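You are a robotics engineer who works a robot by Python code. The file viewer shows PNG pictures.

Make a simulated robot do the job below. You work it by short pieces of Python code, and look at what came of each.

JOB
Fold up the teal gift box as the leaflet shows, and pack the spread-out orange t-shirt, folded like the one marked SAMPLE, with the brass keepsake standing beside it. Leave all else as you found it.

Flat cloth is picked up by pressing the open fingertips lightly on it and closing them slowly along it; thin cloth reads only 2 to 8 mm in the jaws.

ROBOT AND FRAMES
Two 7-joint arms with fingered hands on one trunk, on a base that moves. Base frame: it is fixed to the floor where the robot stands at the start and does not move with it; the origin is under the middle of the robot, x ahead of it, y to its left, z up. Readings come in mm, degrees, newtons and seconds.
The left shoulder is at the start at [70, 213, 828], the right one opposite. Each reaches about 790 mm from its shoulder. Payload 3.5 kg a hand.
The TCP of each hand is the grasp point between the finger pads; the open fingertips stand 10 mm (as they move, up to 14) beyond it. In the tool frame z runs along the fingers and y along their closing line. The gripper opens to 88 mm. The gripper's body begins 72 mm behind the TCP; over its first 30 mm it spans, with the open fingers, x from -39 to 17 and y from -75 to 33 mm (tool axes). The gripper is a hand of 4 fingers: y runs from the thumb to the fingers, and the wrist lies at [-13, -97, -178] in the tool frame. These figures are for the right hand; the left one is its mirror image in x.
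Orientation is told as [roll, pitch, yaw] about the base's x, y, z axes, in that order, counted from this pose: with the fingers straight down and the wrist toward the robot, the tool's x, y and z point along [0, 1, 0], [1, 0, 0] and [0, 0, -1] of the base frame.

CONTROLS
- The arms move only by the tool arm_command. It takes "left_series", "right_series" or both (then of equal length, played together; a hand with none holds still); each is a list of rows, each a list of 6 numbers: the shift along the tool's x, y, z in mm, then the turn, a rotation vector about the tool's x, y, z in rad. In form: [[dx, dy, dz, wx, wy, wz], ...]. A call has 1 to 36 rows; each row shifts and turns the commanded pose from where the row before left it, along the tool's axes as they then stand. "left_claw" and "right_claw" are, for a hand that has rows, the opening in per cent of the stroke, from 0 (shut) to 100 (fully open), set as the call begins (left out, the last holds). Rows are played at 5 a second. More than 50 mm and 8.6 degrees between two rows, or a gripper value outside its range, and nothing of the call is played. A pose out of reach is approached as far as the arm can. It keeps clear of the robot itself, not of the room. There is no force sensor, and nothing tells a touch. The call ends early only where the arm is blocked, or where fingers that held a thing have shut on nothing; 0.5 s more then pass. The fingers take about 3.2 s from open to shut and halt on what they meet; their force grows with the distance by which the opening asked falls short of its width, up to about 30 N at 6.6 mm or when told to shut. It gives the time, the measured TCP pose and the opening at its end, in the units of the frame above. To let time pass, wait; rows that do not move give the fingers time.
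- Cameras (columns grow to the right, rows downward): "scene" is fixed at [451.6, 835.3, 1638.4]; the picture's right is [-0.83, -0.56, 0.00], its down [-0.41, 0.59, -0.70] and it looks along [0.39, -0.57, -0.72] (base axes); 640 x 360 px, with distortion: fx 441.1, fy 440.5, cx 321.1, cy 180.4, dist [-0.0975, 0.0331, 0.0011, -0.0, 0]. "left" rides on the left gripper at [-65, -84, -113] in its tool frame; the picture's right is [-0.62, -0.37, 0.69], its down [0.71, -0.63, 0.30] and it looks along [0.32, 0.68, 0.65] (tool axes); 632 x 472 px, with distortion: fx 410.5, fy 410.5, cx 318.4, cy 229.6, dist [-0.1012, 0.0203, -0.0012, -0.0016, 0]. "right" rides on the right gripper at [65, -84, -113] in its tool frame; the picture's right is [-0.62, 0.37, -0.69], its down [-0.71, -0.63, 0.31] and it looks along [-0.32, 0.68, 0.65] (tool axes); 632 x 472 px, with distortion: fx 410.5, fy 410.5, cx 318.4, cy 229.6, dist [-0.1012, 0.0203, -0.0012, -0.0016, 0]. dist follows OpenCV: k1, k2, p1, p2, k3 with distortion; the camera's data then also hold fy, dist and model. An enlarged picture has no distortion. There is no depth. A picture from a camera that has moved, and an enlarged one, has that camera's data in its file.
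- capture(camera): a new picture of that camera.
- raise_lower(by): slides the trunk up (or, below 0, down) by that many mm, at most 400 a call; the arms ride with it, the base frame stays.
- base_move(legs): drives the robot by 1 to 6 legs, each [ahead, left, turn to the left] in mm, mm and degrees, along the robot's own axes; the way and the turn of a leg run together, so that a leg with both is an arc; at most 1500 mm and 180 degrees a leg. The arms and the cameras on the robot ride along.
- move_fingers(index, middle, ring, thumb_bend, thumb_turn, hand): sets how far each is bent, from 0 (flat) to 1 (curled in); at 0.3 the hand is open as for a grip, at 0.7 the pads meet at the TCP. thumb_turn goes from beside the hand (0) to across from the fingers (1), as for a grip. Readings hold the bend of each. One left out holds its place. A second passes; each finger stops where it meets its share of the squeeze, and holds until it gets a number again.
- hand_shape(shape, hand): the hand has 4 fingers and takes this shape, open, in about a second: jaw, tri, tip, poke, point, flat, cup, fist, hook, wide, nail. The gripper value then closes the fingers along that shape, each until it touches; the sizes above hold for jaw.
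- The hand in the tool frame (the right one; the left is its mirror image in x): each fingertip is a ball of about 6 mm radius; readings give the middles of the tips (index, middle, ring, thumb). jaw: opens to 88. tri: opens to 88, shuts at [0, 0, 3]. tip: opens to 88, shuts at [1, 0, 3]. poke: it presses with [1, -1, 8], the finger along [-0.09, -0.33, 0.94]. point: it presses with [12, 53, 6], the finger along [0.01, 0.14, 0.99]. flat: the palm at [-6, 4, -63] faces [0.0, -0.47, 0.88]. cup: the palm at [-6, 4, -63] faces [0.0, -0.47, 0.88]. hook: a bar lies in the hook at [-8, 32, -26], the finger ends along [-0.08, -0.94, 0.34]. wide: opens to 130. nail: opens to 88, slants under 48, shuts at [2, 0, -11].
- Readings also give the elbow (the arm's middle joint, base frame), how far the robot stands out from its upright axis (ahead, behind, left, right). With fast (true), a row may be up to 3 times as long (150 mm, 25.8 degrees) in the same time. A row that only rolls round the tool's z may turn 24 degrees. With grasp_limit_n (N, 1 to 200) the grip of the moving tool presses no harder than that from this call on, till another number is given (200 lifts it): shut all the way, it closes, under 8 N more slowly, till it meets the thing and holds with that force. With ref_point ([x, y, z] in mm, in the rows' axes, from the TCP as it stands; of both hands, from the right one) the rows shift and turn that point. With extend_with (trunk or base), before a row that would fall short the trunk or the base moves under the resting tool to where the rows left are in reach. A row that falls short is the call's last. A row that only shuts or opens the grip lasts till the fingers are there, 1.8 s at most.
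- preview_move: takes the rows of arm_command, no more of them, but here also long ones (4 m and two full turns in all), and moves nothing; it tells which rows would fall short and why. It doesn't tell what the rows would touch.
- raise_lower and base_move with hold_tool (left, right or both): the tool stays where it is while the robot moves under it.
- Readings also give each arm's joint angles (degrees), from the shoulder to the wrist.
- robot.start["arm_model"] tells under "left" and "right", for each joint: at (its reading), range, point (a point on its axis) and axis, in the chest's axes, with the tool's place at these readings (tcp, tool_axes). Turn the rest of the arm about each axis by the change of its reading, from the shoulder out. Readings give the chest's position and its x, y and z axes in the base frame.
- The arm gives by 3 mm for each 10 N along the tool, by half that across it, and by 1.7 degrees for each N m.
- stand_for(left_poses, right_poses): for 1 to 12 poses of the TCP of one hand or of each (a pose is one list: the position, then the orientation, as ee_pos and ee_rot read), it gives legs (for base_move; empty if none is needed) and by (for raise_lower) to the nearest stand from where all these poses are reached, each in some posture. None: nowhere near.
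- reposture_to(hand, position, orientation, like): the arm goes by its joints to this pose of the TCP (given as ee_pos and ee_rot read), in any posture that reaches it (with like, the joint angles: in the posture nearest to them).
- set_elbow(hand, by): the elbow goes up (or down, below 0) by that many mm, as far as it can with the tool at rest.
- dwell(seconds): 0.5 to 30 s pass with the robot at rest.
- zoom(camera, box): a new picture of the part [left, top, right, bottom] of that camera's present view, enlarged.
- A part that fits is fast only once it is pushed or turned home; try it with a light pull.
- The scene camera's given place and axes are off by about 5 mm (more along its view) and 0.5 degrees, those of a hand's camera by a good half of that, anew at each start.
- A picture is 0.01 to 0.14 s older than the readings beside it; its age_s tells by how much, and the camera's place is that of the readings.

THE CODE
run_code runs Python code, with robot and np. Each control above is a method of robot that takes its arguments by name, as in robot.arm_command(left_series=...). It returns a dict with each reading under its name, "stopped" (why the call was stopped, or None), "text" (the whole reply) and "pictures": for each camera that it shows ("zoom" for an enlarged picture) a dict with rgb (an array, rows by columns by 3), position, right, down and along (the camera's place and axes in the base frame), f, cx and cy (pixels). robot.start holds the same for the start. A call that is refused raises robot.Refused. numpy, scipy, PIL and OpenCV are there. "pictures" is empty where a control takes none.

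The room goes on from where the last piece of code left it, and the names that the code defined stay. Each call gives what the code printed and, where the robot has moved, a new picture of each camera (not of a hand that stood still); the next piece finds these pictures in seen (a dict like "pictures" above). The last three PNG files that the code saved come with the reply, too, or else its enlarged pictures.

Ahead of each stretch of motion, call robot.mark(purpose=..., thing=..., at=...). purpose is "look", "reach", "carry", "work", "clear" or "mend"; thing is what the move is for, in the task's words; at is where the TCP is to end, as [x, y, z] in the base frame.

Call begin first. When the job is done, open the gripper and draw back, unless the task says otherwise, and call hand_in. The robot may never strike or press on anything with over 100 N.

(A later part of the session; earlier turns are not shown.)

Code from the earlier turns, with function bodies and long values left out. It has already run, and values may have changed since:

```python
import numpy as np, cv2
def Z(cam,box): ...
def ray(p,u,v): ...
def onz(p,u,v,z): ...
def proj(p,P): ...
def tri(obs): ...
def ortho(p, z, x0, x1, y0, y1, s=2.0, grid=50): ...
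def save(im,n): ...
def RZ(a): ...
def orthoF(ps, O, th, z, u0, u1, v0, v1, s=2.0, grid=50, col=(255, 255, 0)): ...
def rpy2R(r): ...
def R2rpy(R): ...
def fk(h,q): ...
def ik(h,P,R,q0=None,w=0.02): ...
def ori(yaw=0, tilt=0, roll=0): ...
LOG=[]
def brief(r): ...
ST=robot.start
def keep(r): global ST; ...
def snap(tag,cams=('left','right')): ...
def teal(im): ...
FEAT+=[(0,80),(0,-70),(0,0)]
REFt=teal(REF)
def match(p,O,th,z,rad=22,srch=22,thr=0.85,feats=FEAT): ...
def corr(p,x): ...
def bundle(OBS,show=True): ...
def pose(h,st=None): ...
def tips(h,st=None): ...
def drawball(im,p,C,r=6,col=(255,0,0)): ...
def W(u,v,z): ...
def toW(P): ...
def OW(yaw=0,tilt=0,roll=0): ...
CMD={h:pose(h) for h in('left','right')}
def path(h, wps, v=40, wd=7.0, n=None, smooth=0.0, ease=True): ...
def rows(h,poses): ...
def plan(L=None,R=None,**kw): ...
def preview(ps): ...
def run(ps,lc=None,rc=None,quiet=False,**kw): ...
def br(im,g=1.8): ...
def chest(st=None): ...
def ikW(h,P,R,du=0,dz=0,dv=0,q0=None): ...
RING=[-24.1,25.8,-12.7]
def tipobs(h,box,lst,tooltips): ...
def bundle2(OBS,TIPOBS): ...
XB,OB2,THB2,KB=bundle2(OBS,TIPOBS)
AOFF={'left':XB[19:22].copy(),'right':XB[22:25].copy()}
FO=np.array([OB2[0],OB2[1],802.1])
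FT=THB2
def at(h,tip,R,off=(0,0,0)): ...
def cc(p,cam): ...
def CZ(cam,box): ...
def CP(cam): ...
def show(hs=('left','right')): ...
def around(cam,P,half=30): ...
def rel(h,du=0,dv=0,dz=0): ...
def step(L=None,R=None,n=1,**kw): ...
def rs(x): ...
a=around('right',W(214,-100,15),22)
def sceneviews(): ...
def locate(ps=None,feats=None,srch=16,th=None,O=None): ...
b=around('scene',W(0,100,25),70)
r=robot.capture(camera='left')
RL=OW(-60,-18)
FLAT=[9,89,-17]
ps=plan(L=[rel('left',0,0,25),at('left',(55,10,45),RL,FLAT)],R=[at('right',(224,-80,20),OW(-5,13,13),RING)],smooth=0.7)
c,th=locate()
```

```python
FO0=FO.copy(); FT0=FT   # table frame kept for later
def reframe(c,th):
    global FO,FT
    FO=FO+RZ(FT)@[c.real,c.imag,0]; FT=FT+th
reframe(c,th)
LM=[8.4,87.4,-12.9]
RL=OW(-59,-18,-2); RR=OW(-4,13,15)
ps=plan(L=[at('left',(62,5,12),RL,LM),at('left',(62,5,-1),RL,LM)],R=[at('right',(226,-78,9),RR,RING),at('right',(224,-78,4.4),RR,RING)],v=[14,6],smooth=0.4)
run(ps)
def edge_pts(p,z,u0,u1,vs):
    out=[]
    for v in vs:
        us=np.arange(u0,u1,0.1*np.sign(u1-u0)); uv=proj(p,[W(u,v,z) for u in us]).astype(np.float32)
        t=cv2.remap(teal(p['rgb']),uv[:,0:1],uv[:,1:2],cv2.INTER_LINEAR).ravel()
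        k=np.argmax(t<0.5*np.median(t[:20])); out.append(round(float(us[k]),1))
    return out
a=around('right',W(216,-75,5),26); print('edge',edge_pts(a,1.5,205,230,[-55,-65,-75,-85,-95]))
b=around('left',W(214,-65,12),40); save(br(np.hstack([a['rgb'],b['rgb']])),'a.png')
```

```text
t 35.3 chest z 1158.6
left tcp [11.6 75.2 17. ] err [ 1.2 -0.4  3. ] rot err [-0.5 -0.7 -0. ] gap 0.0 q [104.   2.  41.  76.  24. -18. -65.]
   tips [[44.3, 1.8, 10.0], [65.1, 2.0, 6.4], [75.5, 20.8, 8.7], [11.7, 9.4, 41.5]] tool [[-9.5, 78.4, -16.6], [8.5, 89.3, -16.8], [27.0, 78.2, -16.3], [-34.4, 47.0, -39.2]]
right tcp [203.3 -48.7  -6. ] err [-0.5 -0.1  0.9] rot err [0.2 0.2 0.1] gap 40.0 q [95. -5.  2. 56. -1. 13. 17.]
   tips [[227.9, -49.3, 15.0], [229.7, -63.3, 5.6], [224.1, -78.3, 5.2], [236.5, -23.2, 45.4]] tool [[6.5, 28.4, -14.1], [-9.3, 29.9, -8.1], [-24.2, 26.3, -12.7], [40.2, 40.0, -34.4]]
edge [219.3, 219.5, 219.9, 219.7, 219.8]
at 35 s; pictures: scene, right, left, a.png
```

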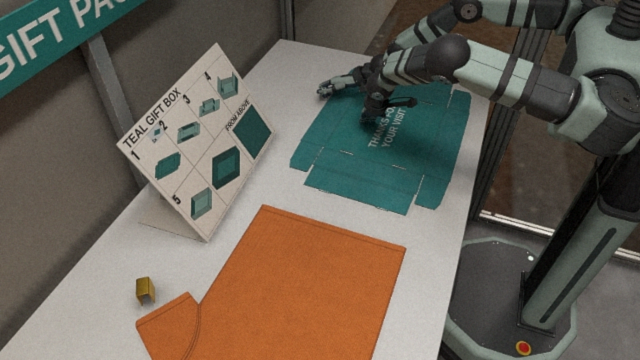

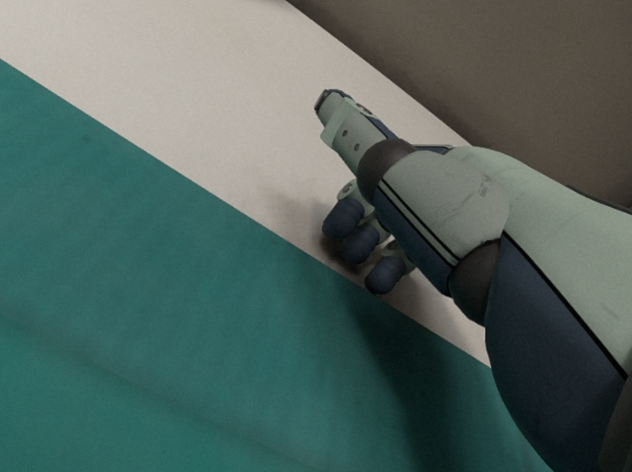

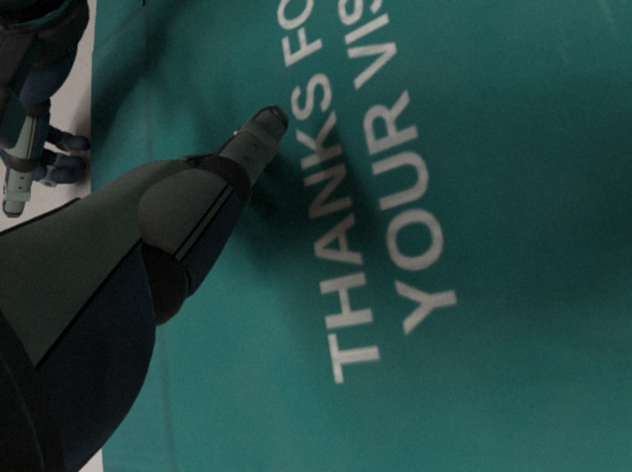

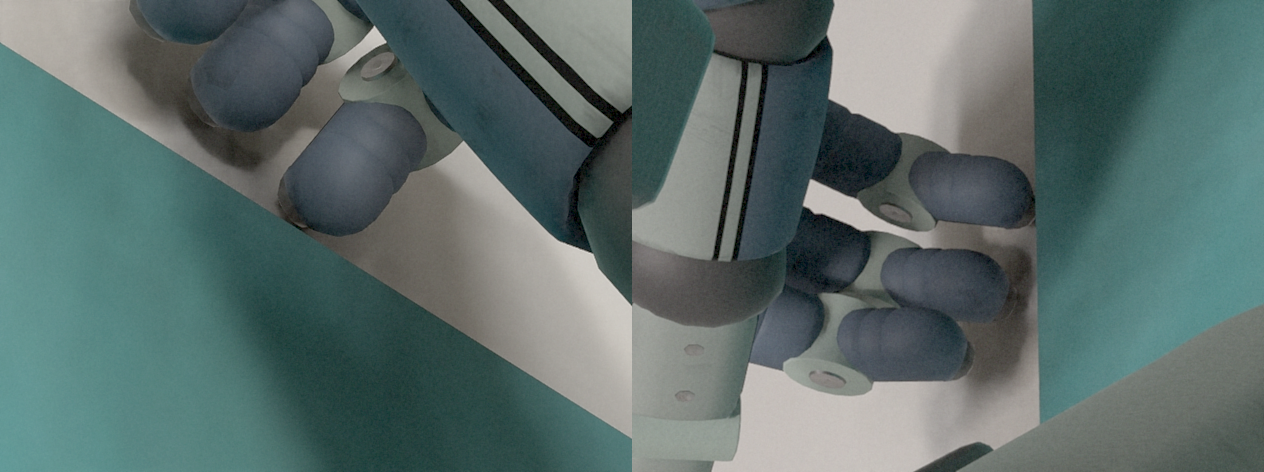

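```python
robot.mark(purpose='work',thing='far long wall of the teal gift box',at=W(100,-50,45).tolist())
run({'left':[rel('left',0,0,-3),rel('left',0,0,-5.5),rel('left',0,0,-5.5),rel('left',0,0,-5.5)],'right':[rel('right',0,0,-0.5),rel('right',-1,0,-0.7),rel('right',-3,0,-0.7),rel('right',-5,0,-0.7)]})
def look2(u,v,z,half=26):
    a=around('right',W(u,v,z),half); b=around('left',W(u,v,z),half); save(br(np.hstack([a['rgb'],b['rgb']])),'a.png'); return a,b
a,b=look2(214,-72,5); print('edge',edge_pts(a,1.5,205,230,[-55,-65,-95]))
```

```text
t 36.6 chest z 1158.5
left tcp [11.4 75.  12. ] err [ 1.1 -0.6  3.5] rot err [-0.8 -1.  -0. ] gap 0.0 q [103.   2.  40.  76.  24. -18. -65.]
   tips [[45.7, 1.1, 6.3], [67.0, -1.0, 5.2], [76.7, 18.5, 5.2], [11.4, 9.3, 36.9]] tool [[-8.4, 79.3, -17.7], [8.8, 91.7, -20.8], [27.1, 80.3, -17.9], [-34.4, 47.0, -39.2]]
right tcp [198.4 -48.9  -6.1] err [-0.3 -0.4  1.5] rot err [0.  0.1 0.2] gap 40.0 q [96. -5.  2. 58. -1. 14. 17.]
   tips [[223.0, -49.5, 14.9], [224.9, -63.5, 5.5], [221.3, -78.7, 5.9], [231.6, -23.3, 45.3]] tool [[6.5, 28.4, -14.1], [-9.3, 29.9, -8.1], [-24.1, 28.4, -12.9], [40.2, 40.0, -34.4]]
edge [220.0, 220.2, 220.3]
at 37 s; pictures: scene, right, left, a.png
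```

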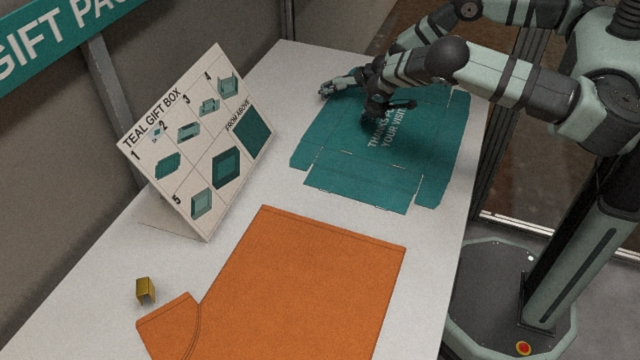

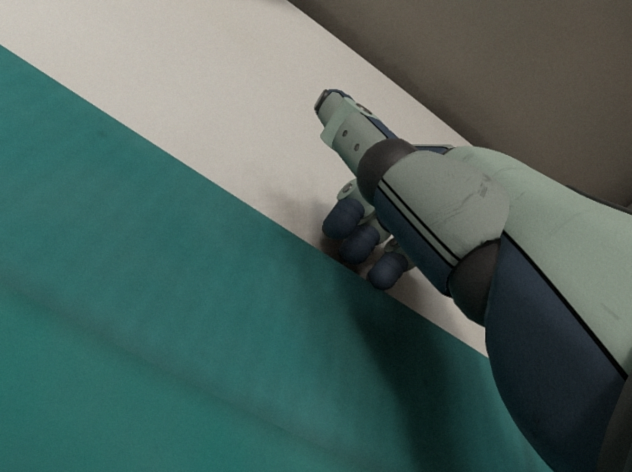

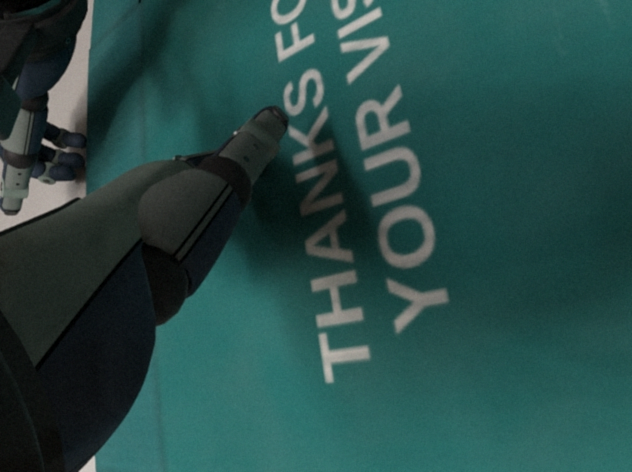

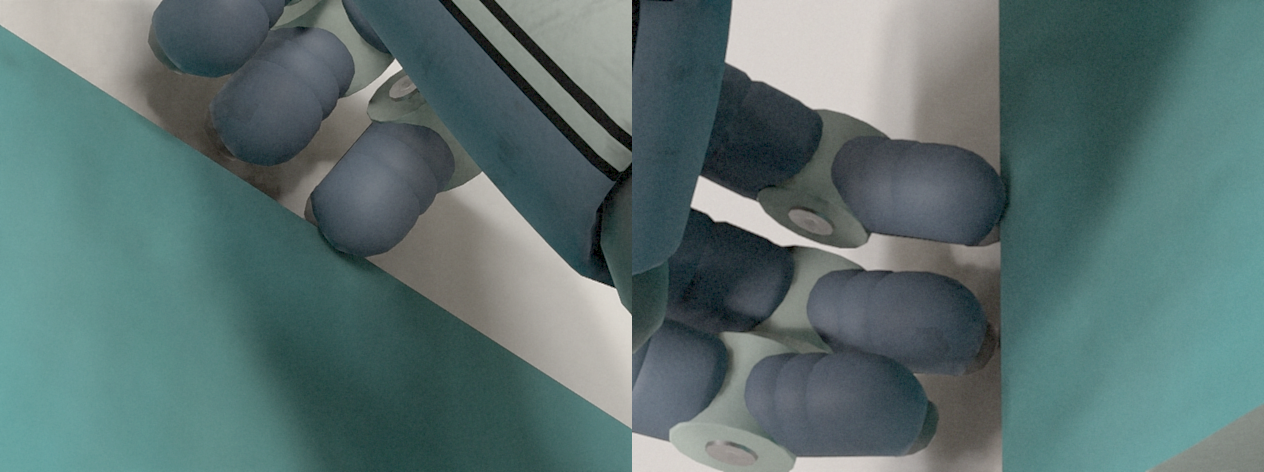

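```python
MID=[-9.3,29.9,-8.1]
m0=toW(CMD['right'][0]+CMD['right'][1]@MID+AOFF['right']); print(m0)
ps={'right':[at('right',m0+[-0.5*i,0,0.25*i],OW(-4+0.8*i,13,15-3.5*i),MID) for i in range(1,5)]}
run(ps); show(['left'])
a,b=look2(214,-72,5); print('edge',edge_pts(a,1.5,205,230,[-55,-95,-100]))
```

```text
[225.07892758 -63.17087451   4.09201624]
t 37.9 chest z 1158.5
right tcp [195.8 -53.3  -8.4] err [-0.1 -0.1  0.9] rot err [0.1 0.2 0.2] gap 40.0 q [ 96. -11.  -2.  58.   7.  10.  13.]
   tips [[220.4, -47.4, 11.7], [223.1, -63.1, 5.9], [219.1, -78.1, 9.8], [227.6, -14.2, 34.7]] tool [[6.5, 28.4, -14.1], [-9.3, 29.9, -8.1], [-24.2, 27.1, -13.0], [40.2, 40.0, -34.4]]
left tcp [12.3 73.6 12.6] err [ 1.9 -2.   4.1] rot err [-1.1 -1.1 -0.1] gap 80.6 q [103.   2.  41.  76.  23. -18. -65.]
   tips [[46.7, -4.0, 10.8], [66.7, -1.9, 4.8], [79.0, 15.1, 6.9], [12.2, 8.1, 37.8]] tool [[-10.2, 81.4, -21.9], [8.2, 91.1, -19.1], [27.4, 82.4, -19.3], [-34.4, 47.0, -39.2]]
edge [221.6, 221.9, 221.9]
at 38 s; pictures: scene, right, left, a.png
```

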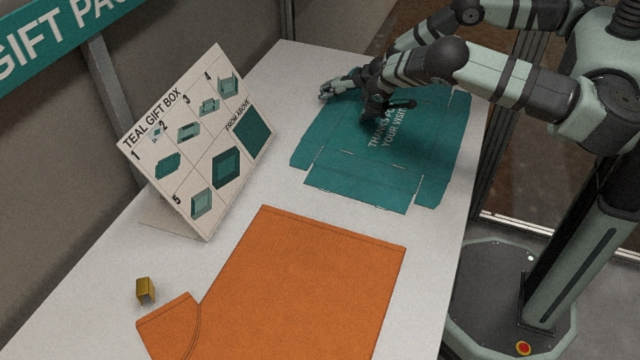

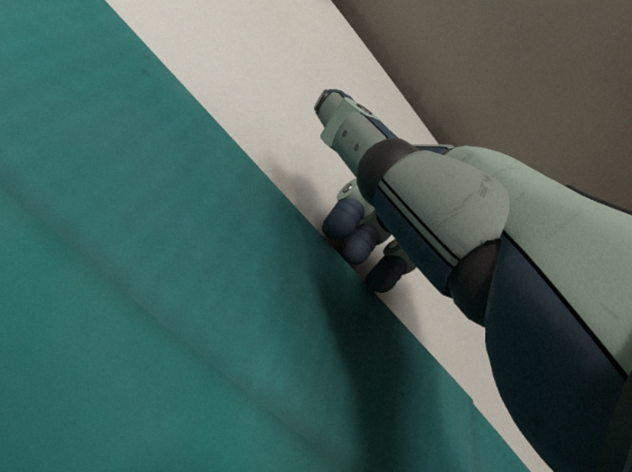

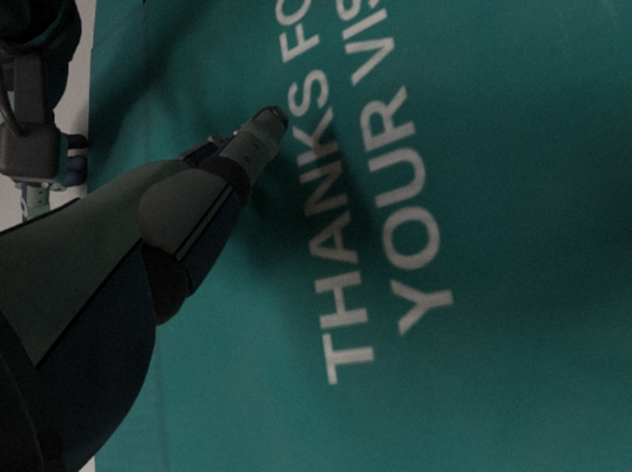

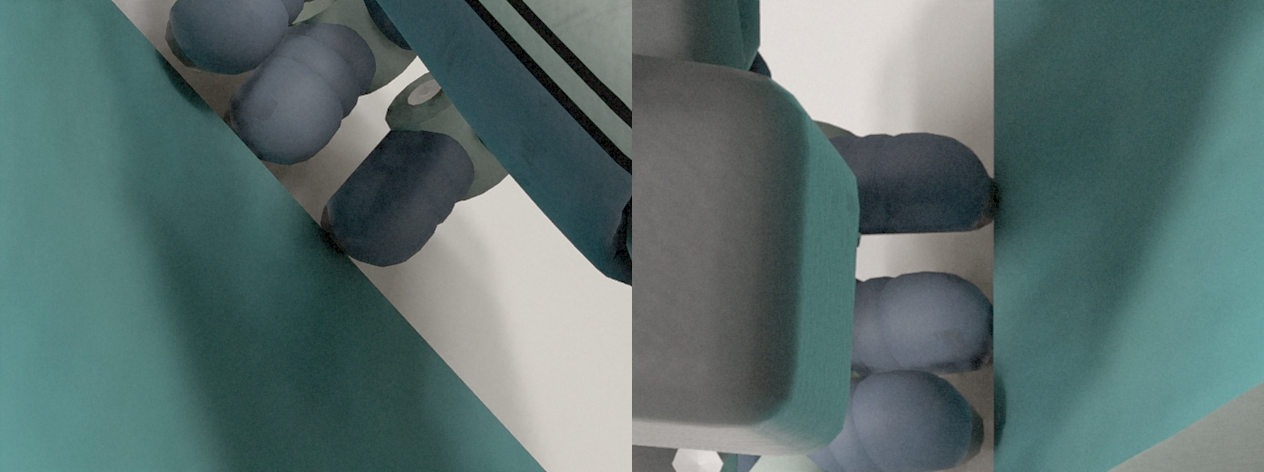

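```python
ps={'right':[at('right',(224.5,-63,4.6),OW(0,9,0.5),MID),at('right',(224,-63,4.0),OW(0,5,0),MID),at('right',(221,-63,3.6),OW(0,5,0),MID),at('right',(218,-63,3.6),OW(0,5,0),MID),at('right',(215.5,-63,3.6),OW(0,5,0),MID)]}
preview(ps); run(ps); show(['left'])
a,b=look2(216,-66,5,20); print('edge',edge_pts(a,1.5,205,230,[-50,-90,-95]))
```

```text
every row is in reach
right fingertips at the last pose, as now bent (base frame): [[1082.0, -130.0, 816.0], [1087.0, -144.0, 811.0], [1087.0, -159.0, 815.0], [1086.0, -93.0, 838.0]]
t 39.4 chest z 1158.6
right tcp [186.9 -54.5  -4.7] err [ 0.5 -0.8  2.4] rot err [0.1 0.  0.1] gap 40.0 q [ 98. -11.  -2.  55.   5.  -1.  11.]
   tips [[214.0, -48.0, 11.8], [219.6, -63.5, 6.2], [212.0, -78.6, 10.9], [223.7, -14.3, 33.1]] tool [[6.5, 28.4, -14.1], [-9.1, 33.5, -8.0], [-24.1, 26.3, -13.4], [40.2, 40.0, -34.4]]
left tcp [12.6 72.4 13.7] err [ 2.2 -3.2  5.2] rot err [-1.3 -1.2 -0.1] gap 80.6 q [103.   2.  41.  76.  23. -18. -66.]
   tips [[47.0, -5.2, 12.3], [66.6, -0.6, 5.1], [79.3, 13.9, 8.5], [12.4, 7.0, 39.2]] tool [[-10.2, 81.4, -21.9], [9.2, 89.1, -17.2], [27.4, 82.4, -19.3], [-34.4, 47.0, -39.2]]
edge [222.4, 205.0, 205.0]
at 39 s; pictures: scene, right, a.png
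```

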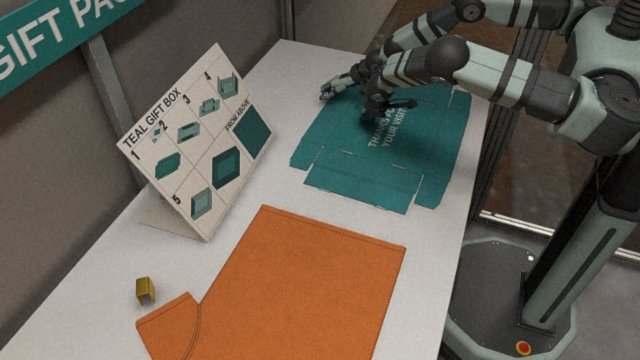

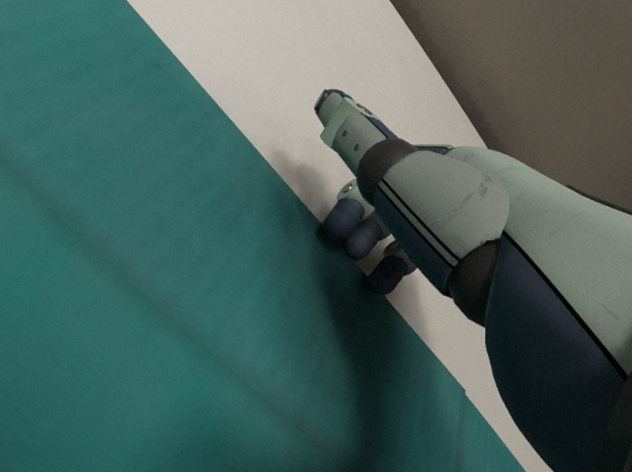

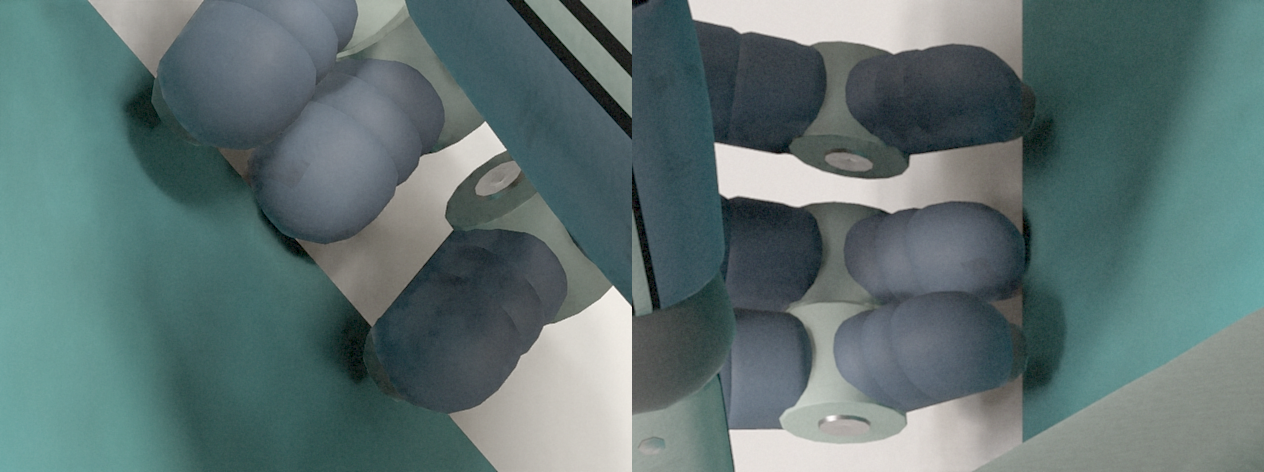

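```python
run({'right':[rel('right',-1,0,2),rel('right',-2,0,4.5),rel('right',-2.8,0,8),rel('right',-3.5,0,11.5)]}); show(['left'])
a,b=look2(214,-66,12,24); print('edge',edge_pts(a,1.5,200,250,[-30,-40]))
```

```text
t 40.8 chest z 1158.3
right tcp [182.  -53.7   5.2] err [-0.9  0.   0.8] rot err [0.1 0.1 0.1] gap 39.7 q [100. -11.  -2.  59.   5.  -0.  11.]
   tips [[209.1, -47.2, 21.7], [211.9, -63.6, 17.3], [207.1, -77.8, 20.7], [218.8, -13.5, 42.9]] tool [[6.5, 28.4, -14.1], [-9.9, 30.8, -9.5], [-24.1, 26.3, -13.4], [40.2, 40.0, -34.4]]
left tcp [12.1 72.  14.1] err [ 1.7 -3.6  5.6] rot err [-1.4 -1.3 -0.3] gap 80.6 q [103.   2.  41.  76.  23. -18. -66.]
   tips [[46.2, -5.7, 12.9], [64.5, -1.7, 4.9], [78.6, 13.2, 9.0], [11.6, 6.6, 39.7]] tool [[-10.2, 81.4, -21.9], [7.8, 89.1, -16.3], [27.4, 82.4, -19.3], [-34.4, 47.0, -39.2]]
edge [200.0, 217.5]
at 41 s; pictures: scene, right, a.png
```

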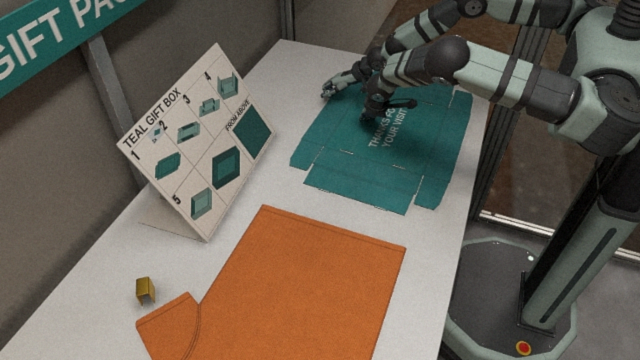

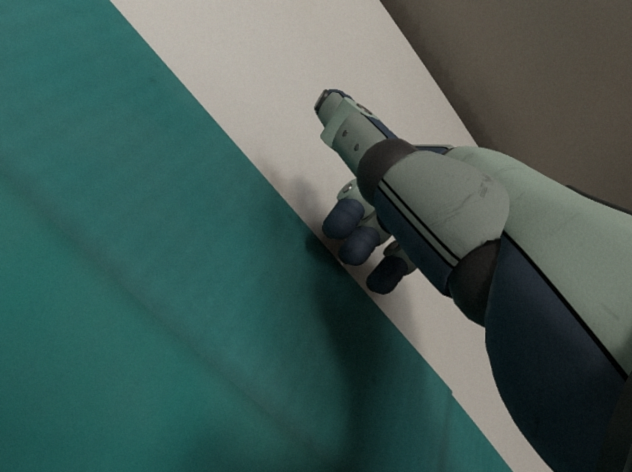

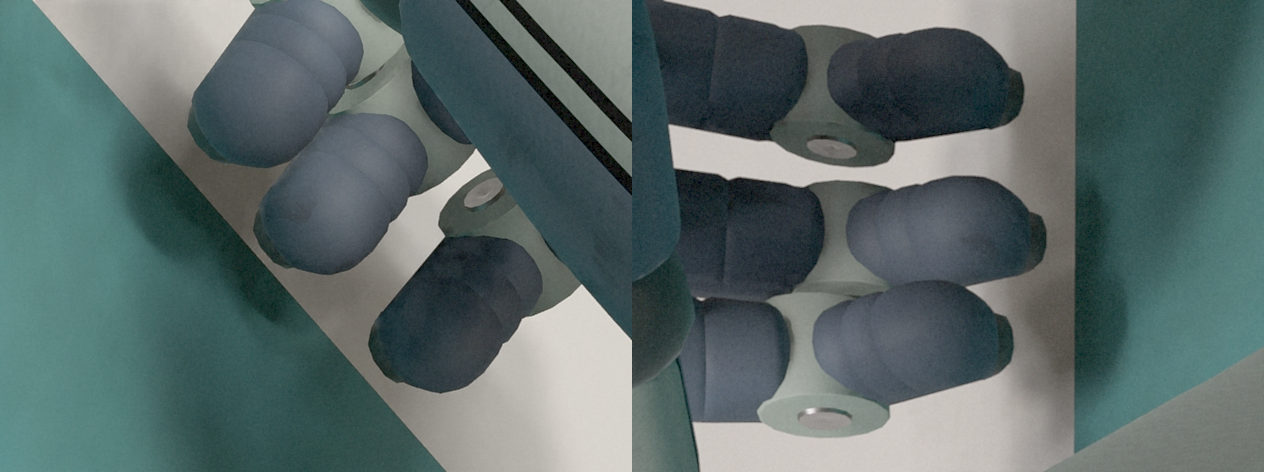

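```python
ps_=sceneviews(); c,th=locate(ps_); reframe(c,th)
print('blank in table frame',((FO-FO0)@RZ(FT0)).round(1),np.degrees(FT-FT0).round(2))
save(orthoF([CP('scene')]+[CZ('scene',[x,y,x+120,y+67]) for x in (400,) for y in (60,120,180,240)],FO0[:2],FT0,FO0[2]-1,-330,100,-420,450,1.6),'a.png')
```

```text
n 23 shift (-2-1.3j) turn -0.87 res 0.55
blank in table frame [-7.9 -0.2  0. ] -2.2
at 41 s; pictures: a.png
```

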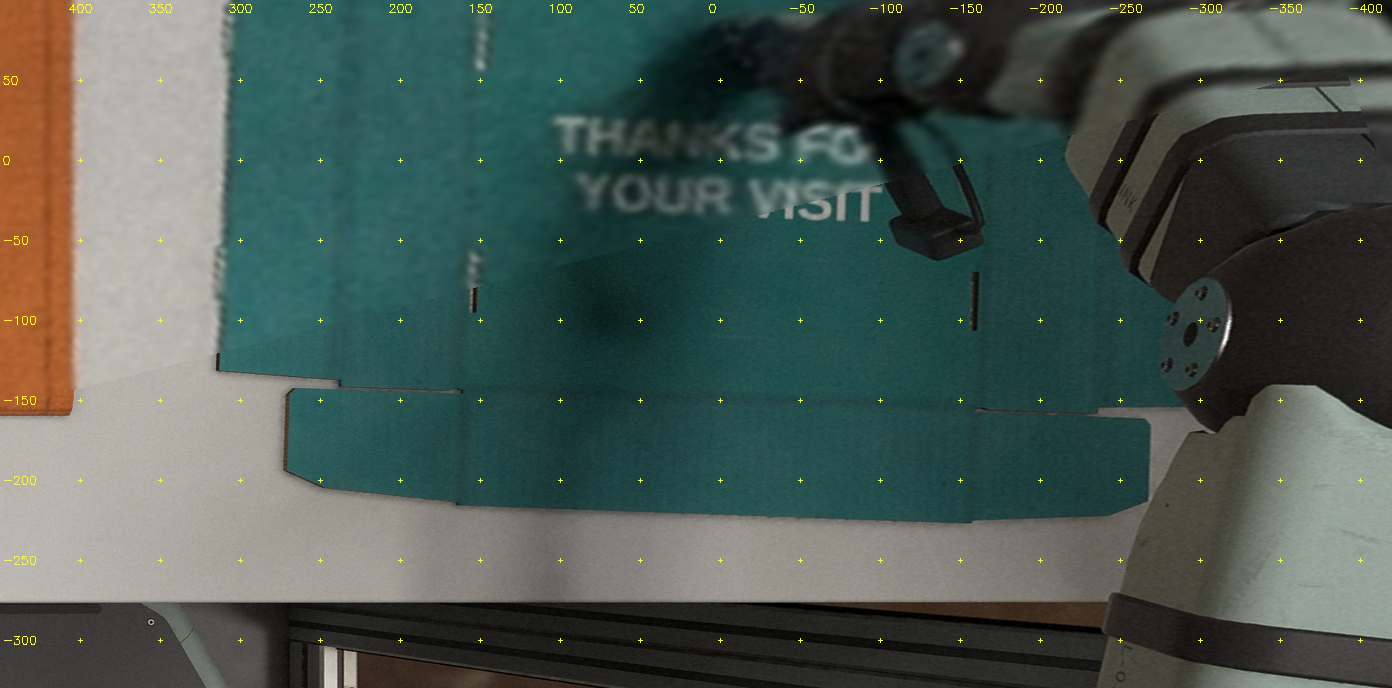

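```python
robot.mark(purpose='carry',thing='teal gift box blank, to overhang the table edge',at=(CMD['left'][0]+RZ(FT0)@[-180,0,0]).tolist())
ps=plan(L=[rel('left',0,0,1.5)],R=[at('right',(236,-70,20),OW(0,10,1),MID)],v=8)
run(ps)
def basemove(legs,**kw):
    c0,A0=chest(); b0=np.array(ST['robot x, y, heading'])
    r=keep(robot.base_move(legs=legs,**kw)); b1=np.array(ST['robot x, y, heading'])
    hold=kw.get('hold_tool')
    Rd=RZ(np.radians(b1[2]-b0[2]))
    for h in CMD:
        if hold in (h,'both'): continue
        P,R=CMD[h]; CMD[h]=(Rd@(P-[b0[0],b0[1],0])+[b1[0],b1[1],0],Rd@R)
    print('stopped',r['stopped'],'base',b1,'in table frame',((np.r_[b1[:2],0]-FO0)@RZ(FT0))[:2].round(1)); return r
basemove([[-180,0,0]])
FO=FO+RZ(FT0)@[-180,0,0]; show()
```

```text
t 42.3 chest z 1158.3
left tcp [12.8 73.3 14.6] err [ 1.6 -3.7  4.6] rot err [-1.3 -1.1 -0.5] gap 80.6 q [103.   2.  41.  76.  23. -18. -66.]
   tips [[47.9, -4.0, 13.1], [66.1, 0.9, 4.9], [80.1, 15.3, 9.2], [13.3, 7.9, 40.1]] tool [[-10.2, 81.4, -21.9], [8.1, 88.6, -16.0], [27.4, 82.4, -19.3], [-34.4, 47.0, -39.2]]
right tcp [207.3 -61.9   8.7] err [-0.6 -1.4  1.7] rot err [-0.  -0.  -0.1] gap 40.0 q [98. -9. -2. 55.  5.  4. 12.]
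   tips [[232.9, -55.7, 27.6], [236.5, -71.6, 22.6], [230.9, -86.3, 26.0], [240.8, -22.4, 50.2]] tool [[6.5, 28.4, -14.1], [-9.4, 31.2, -8.8], [-24.1, 26.3, -13.4], [40.2, 40.0, -34.4]]
stopped None base [ 178.1 -213.    13.2] in table frame [-693.6   61.7]
left tcp [13.3 75.7 14.9] err [ 3.1 -5.   4.9] rot err [-1.5 -1.4  0. ] gap 80.6 q [104.   3.  41.  76.  23. -17. -65.]
   tips [[49.7, -1.0, 13.8], [67.5, 5.1, 4.9], [81.5, 18.9, 10.0], [14.8, 10.4, 40.6]] tool [[-10.2, 81.4, -21.9], [8.3, 87.9, -15.0], [27.4, 82.4, -19.3], [-34.4, 47.0, -39.2]]
right tcp [206.4 -60.9   8.5] err [-1.7 -5.8  1.5] rot err [-0.  -0.  -0.5] gap 40.0 q [98. -9. -2. 55.  5.  4. 12.]
   tips [[231.9, -54.7, 27.4], [235.6, -70.5, 22.4], [230.0, -85.3, 25.8], [239.8, -21.4, 50.0]] tool [[6.5, 28.4, -14.1], [-9.4, 31.2, -8.8], [-24.1, 26.3, -13.4], [40.2, 40.0, -34.4]]
at 44 s; pictures: scene, right, left
```

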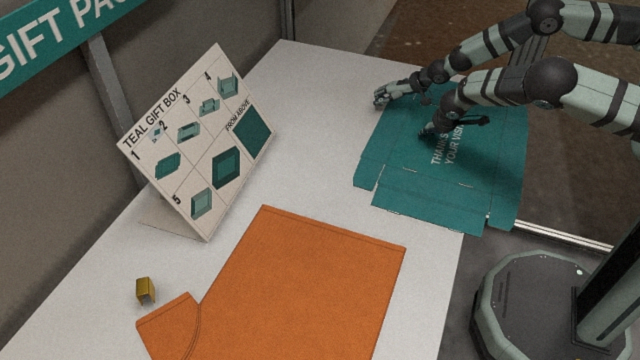

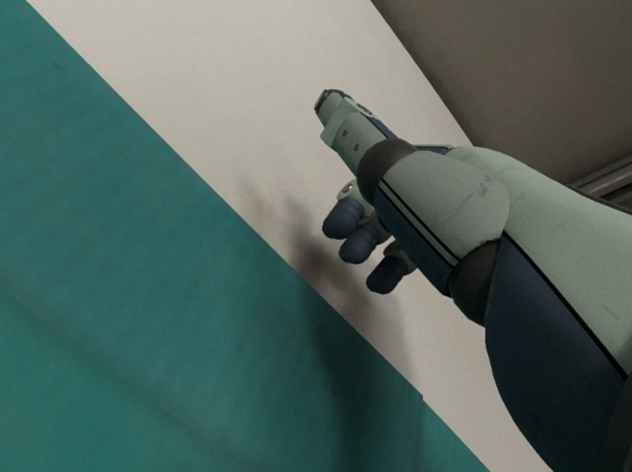

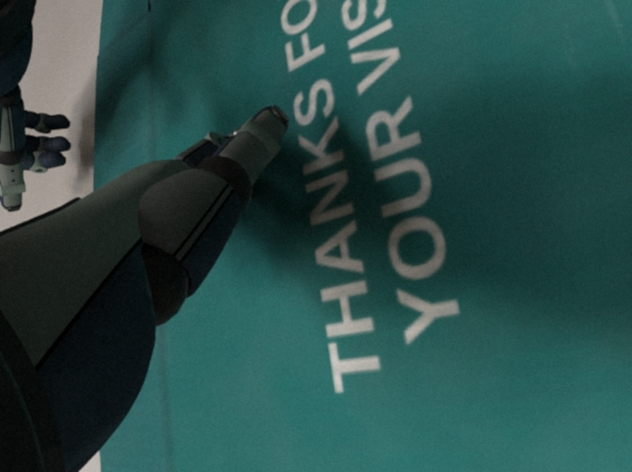

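```python
def resync(h):
    P,R=pose(h); CMD[h]=(P-np.array([0,0,0.4]),R)
def basemove(legs,**kw):
    c0,A0=chest(); r=keep(robot.base_move(legs=legs,**kw)); c1,A1=chest(); hold=kw.get('hold_tool')
    Rd=RZ(np.arctan2(A1[1,0],A1[0,0])-np.arctan2(A0[1,0],A0[0,0]))
    for h in CMD:
        if hold in (h,'both'): continue
        P,R=CMD[h]; CMD[h]=(Rd@(P-[c0[0],c0[1],0])+[c1[0],c1[1],0],Rd@R)
    print('stopped',r['stopped'],'chest in table frame',((c1-FO0)@RZ(FT0)).round(1),np.degrees(np.arctan2(A1[1,0],A1[0,0])-FT0).round(2)); return r
resync('right')
CMD['left']=(CMD['left'][0]+RZ(FT)@[0.5,-3.6,0],RZ(np.radians(-0.4))@CMD['left'][1])
def sceneviews(): return [CP('scene')]+[CZ('scene',[x,y,x+120,y+67]) for x in (345,440) for y in (65,120,175)]
ps_=sceneviews(); c,th=locate(ps_); reframe(c,th)
print('blank in table frame',((FO-FO0)@RZ(FT0)).round(1),np.degrees(FT-FT0).round(2))
save(orthoF(ps_,FO[:2],FT,FO[2]+3,-260,260,-400,420,1.6),'a.png'); show()
```

```text
n 24 shift (2.8+4j) turn 1.25 res 1.08
blank in table frame [-184.9    3.7    0. ] -0.95
left tcp [12.  71.5 14.9] err [ 2.6 -1.5  4.9] rot err [-1.5 -1.3  0.4] gap 80.6 q [104.   3.  41.  76.  23. -17. -65.]
   tips [[46.8, -6.0, 13.8], [64.6, -0.3, 4.9], [79.0, 13.2, 10.0], [12.1, 6.2, 40.6]] tool [[-10.2, 81.4, -21.9], [8.3, 87.9, -15.0], [27.4, 82.4, -19.3], [-34.4, 47.0, -39.2]]
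right tcp [202.1 -69.3   8.5] err [0.  0.  0.4] rot err [0. 0. 0.] gap 40.0 q [98. -9. -2. 55.  5.  4. 12.]
   tips [[227.8, -63.6, 27.4], [231.1, -79.5, 22.4], [225.2, -94.2, 25.8], [236.4, -30.5, 50.0]] tool [[6.5, 28.4, -14.1], [-9.4, 31.2, -8.8], [-24.1, 26.3, -13.4], [40.2, 40.0, -34.4]]
at 44 s; pictures: a.png
```

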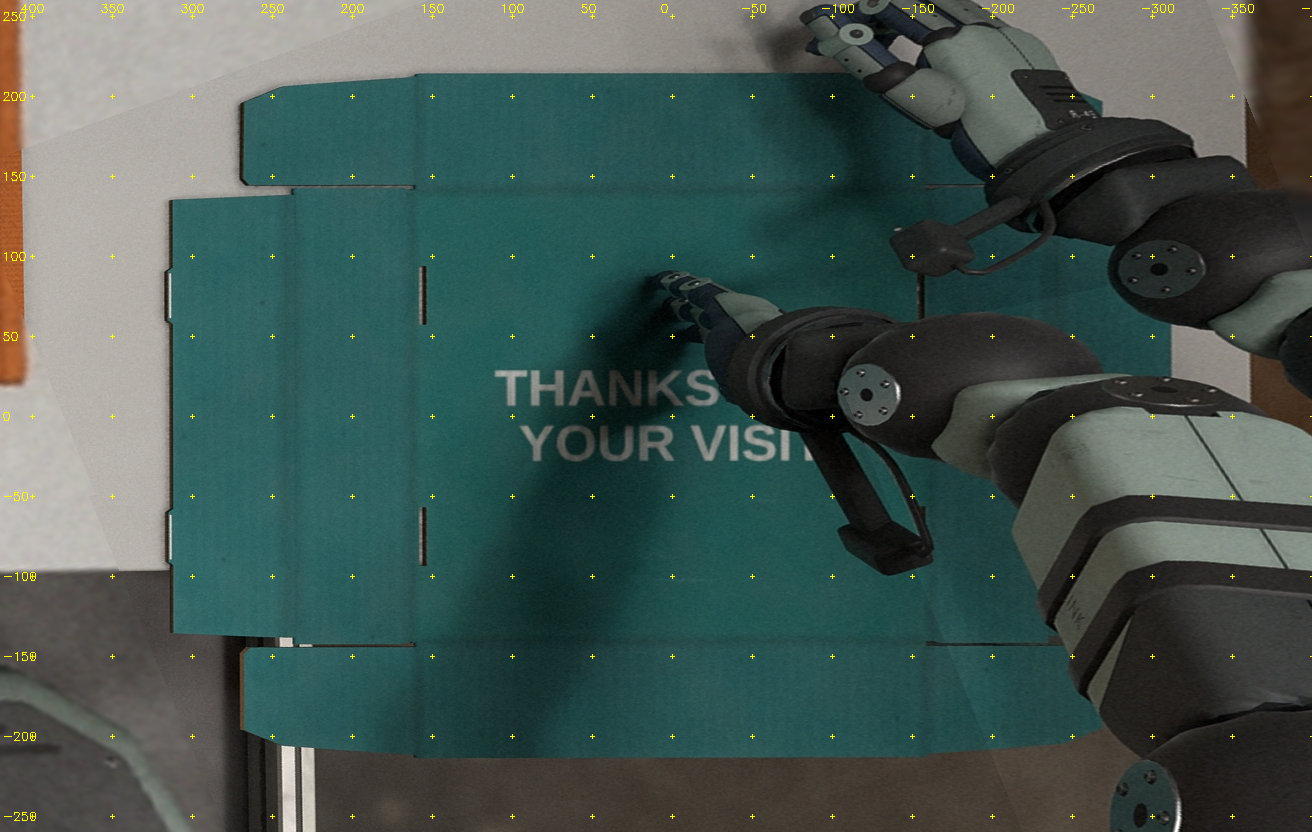

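```python
robot.mark(purpose='work',thing='teal gift box blank, tipped over the table edge',at=at('left',(-128,15,0),OW(-55,-18,-2),LM)[0].tolist())
RL=OW(-55,-18,-2)
ps=plan(L=[rel('left',-2,0,28),at('left',(-128,15,28),RL,LM),at('left',(-128,15,7),RL,LM),at('left',(-128,15,0),RL,LM)],R=[at('right',(233,-75,22),OW(0,10,1),MID),at('right',(233,-75,9),OW(0,10,1),MID)],v=[20,40,12,4],smooth=0.5)
preview(ps); run(ps)
a=around('right',W(214,-75,20),40); b=around('scene',W(200,-75,20),90); save(br(a['rgb']),'a.png'); save(br(b['rgb']),'b.png')
```

```text
every row is in reach
left fingertips at the last pose, as now bent (base frame): [[548.0, -181.0, 810.0], [564.0, -172.0, 802.0], [574.0, -155.0, 807.0], [511.0, -179.0, 837.0]]
right fingertips at the last pose, as now bent (base frame): [[926.0, -173.0, 820.0], [933.0, -187.0, 816.0], [931.0, -203.0, 818.0], [928.0, -138.0, 844.0]]
t 47.4 chest z 1157.4
left tcp [-181.2   78.7   16.1] err [ 3.2 -3.2  1.1] rot err [-1.7 -1.7  0.3] gap 80.6 q [111.   9.  44. 125.  28.  19. -44.]
   tips [[-140.9, 3.9, 15.6], [-122.9, 10.2, 7.4], [-110.1, 25.4, 11.8], [-176.5, 13.7, 42.2]] tool [[-10.2, 81.4, -21.9], [8.4, 88.6, -15.9], [27.4, 82.4, -19.3], [-34.4, 47.0, -39.2]]
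right tcp [205.1 -65.9  -4.4] err [ 0.1 -0.4 -0.4] rot err [-0.   0.1 -0.2] gap 40.0 q [95. -9. -3. 51.  5.  3. 11.]
   tips [[230.6, -59.8, 14.5], [234.3, -75.7, 9.5], [228.6, -90.4, 12.9], [238.7, -26.5, 37.0]] tool [[6.5, 28.4, -14.1], [-9.4, 31.2, -8.8], [-24.1, 26.3, -13.4], [40.2, 40.0, -34.4]]
at 47 s; pictures: scene, right, left, a.png, b.png
```

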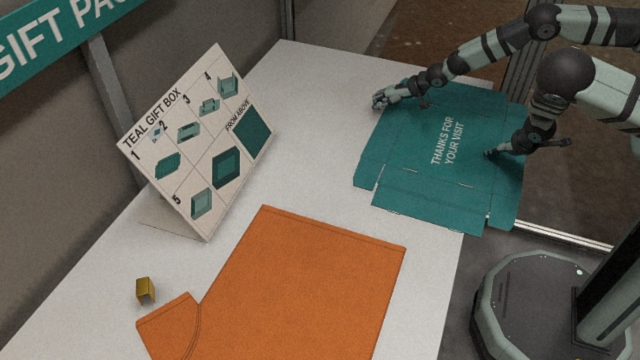

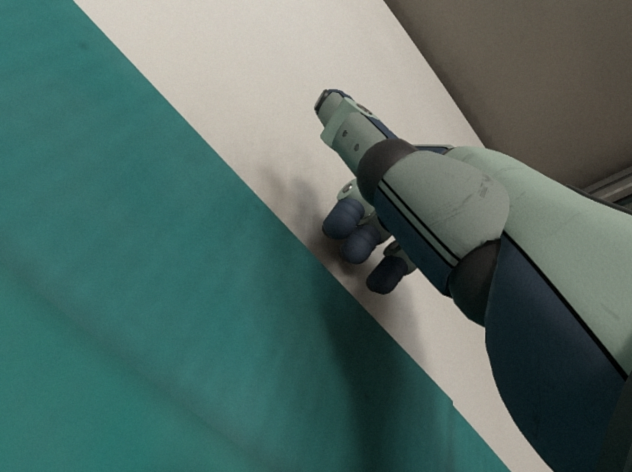

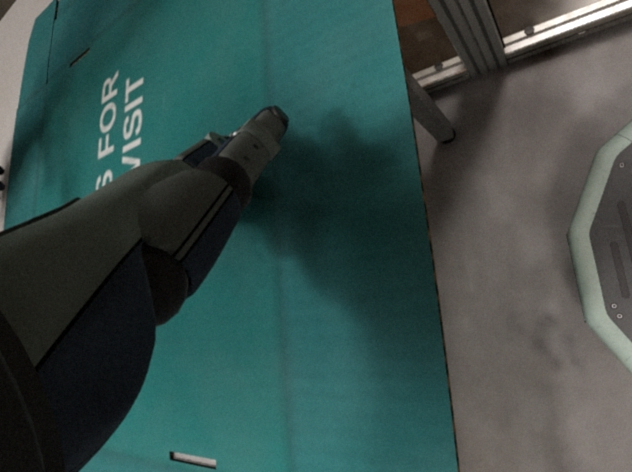

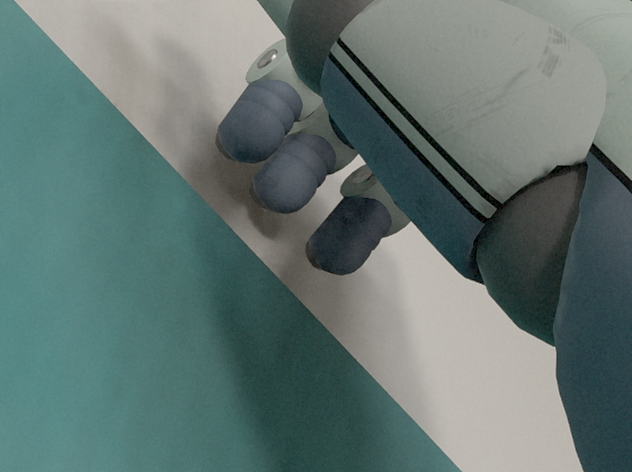

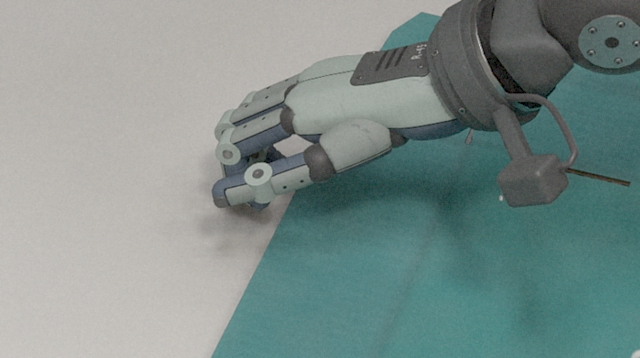

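```python
resync('left')
run({'left':[rel('left',-5,0,-0.5),rel('left',-6,0,-3),rel('left',-6,0,-5),rel('left',-6,0,-6.5)]}); show(['right'])
a=around('right',W(214,-75,20),40); b=around('scene',W(200,-75,20),90); save(br(a['rgb']),'a.png'); save(br(b['rgb']),'b.png')
```

```text
t 48.8 chest z 1157.4
left tcp [-186.7   78.2   10.4] err [ 0.5 -0.5  1.2] rot err [-0.  -0.1  0.2] gap 80.6 q [110.   8.  44. 125.  28.  21. -43.]
   tips [[-146.2, 3.6, 10.0], [-124.8, 6.8, 7.0], [-114.8, 24.5, 7.9], [-181.9, 13.2, 36.6]] tool [[-10.2, 81.4, -21.9], [9.2, 91.5, -22.1], [27.6, 82.8, -21.1], [-34.4, 47.0, -39.2]]
right tcp [205.5 -65.9  -4.2] err [ 0.5 -0.4 -0.2] rot err [-0.   0.1 -0.2] gap 40.0 q [95. -9. -3. 51.  5.  3. 11.]
   tips [[231.1, -59.8, 14.7], [234.7, -75.6, 9.7], [229.0, -90.4, 13.1], [239.1, -26.5, 37.2]] tool [[6.5, 28.4, -14.1], [-9.4, 31.2, -8.8], [-24.1, 26.3, -13.4], [40.2, 40.0, -34.4]]
at 49 s; pictures: scene, left, a.png, b.png
```

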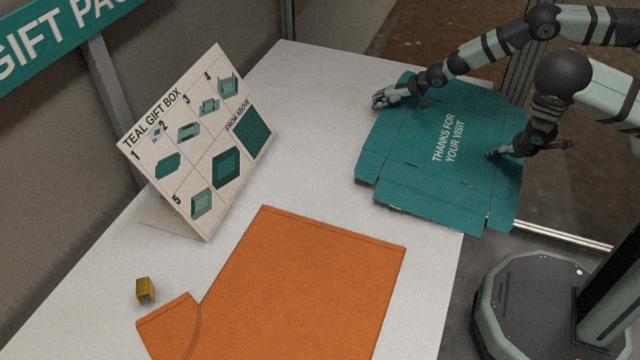

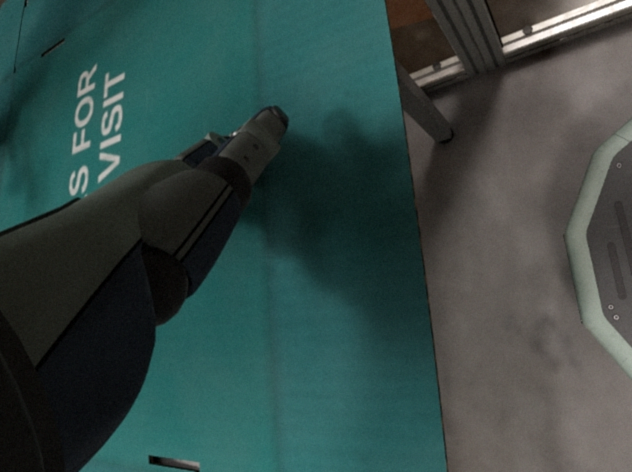

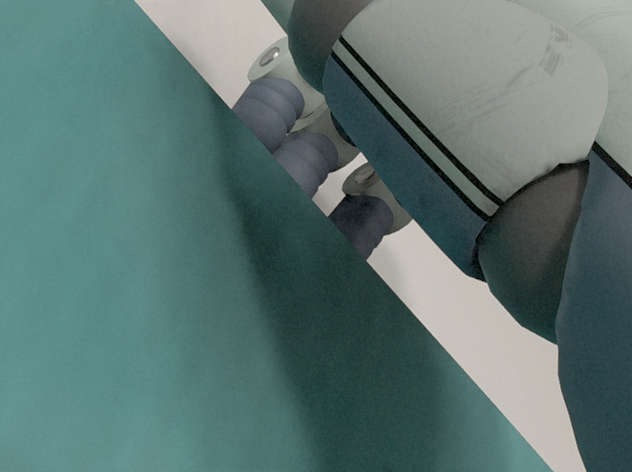

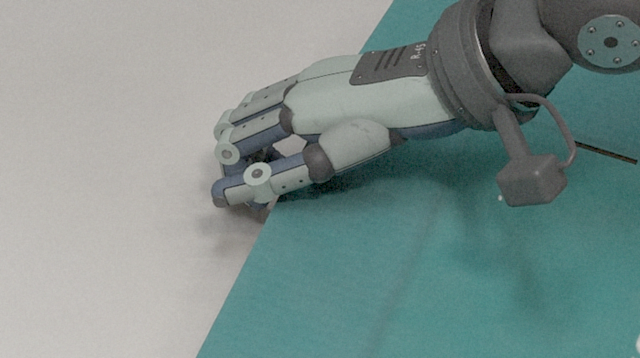

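```python
def edge_z(p,uv,u):
    o,d=ray(p,*uv); o=toW(o); d=d@RZ(FT); return (o+d*(u-o[0])/d[0]).round(1)
for uv in [(135,0),(368,262),(548,471)]: print(edge_z(a,uv,217))
for uv in [(197,357),(275,203),(392,0)]: print(edge_z(b,uv,212))
```

```text
[217.  -25.1  22.3]
[217.  -87.6  22.8]
[ 217.  -152.7   22.2]
[212.   92.2  32.6]
[212.  -30.4  34.7]
[ 212.  -258.4   13.5]
at 49 s; pictures: none, as the robot has not moved
```

```python
robot.mark(purpose='reach',thing='far long wall of the teal gift box',at=at('right',(203,-75,9),OW(0,10,1),MID)[0].tolist())
L=[rel('left',0,0,-1.5)]+[rel('left',0,0,-2.6)]*6
R=[rel('right',0,0,0),rel('right',0,0,0),rel('right',-3,0,-0.5),rel('right',-10,0,-0.5),rel('right',-19,0,-0.5),rel('right',-27,0,-0.5),rel('right',-31,0,-0.5)]
run({'left':L,'right':R})
a=around('right',W(214,-75,25),40); b=around('scene',W(200,-75,20),60); save(br(a['rgb']),'a.png'); save(br(b['rgb']),'b.png')
```

```text
t 51.2 chest z 1157.4
left tcp [-187.    76.2    9.7] err [ 0.3 -2.5  3.1] rot err [-1.  -0.7 -0.1] gap 80.6 q [109.   9.  44. 126.  27.  22. -44.]
   tips [[-146.8, 1.4, 11.0], [-130.4, 6.0, 2.8], [-116.3, 22.9, 8.3], [-182.7, 11.6, 37.0]] tool [[-10.2, 81.4, -21.9], [6.1, 88.8, -15.8], [27.2, 81.7, -20.3], [-34.4, 47.0, -39.2]]
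right tcp [175.7 -66.9  -2.3] err [ 1.7 -1.4  2.2] rot err [ 0.2  0.1 -0.4] gap 40.0 q [101. -10.  -2.  65.   5.  11.  12.]
   tips [[200.5, -61.6, 15.5], [204.8, -76.7, 11.5], [200.1, -91.6, 14.6], [209.4, -27.7, 39.3]] tool [[5.8, 27.5, -13.2], [-9.4, 31.2, -8.8], [-24.2, 27.2, -12.9], [40.2, 40.0, -34.4]]
at 51 s; pictures: scene, right, a.png, b.png
```

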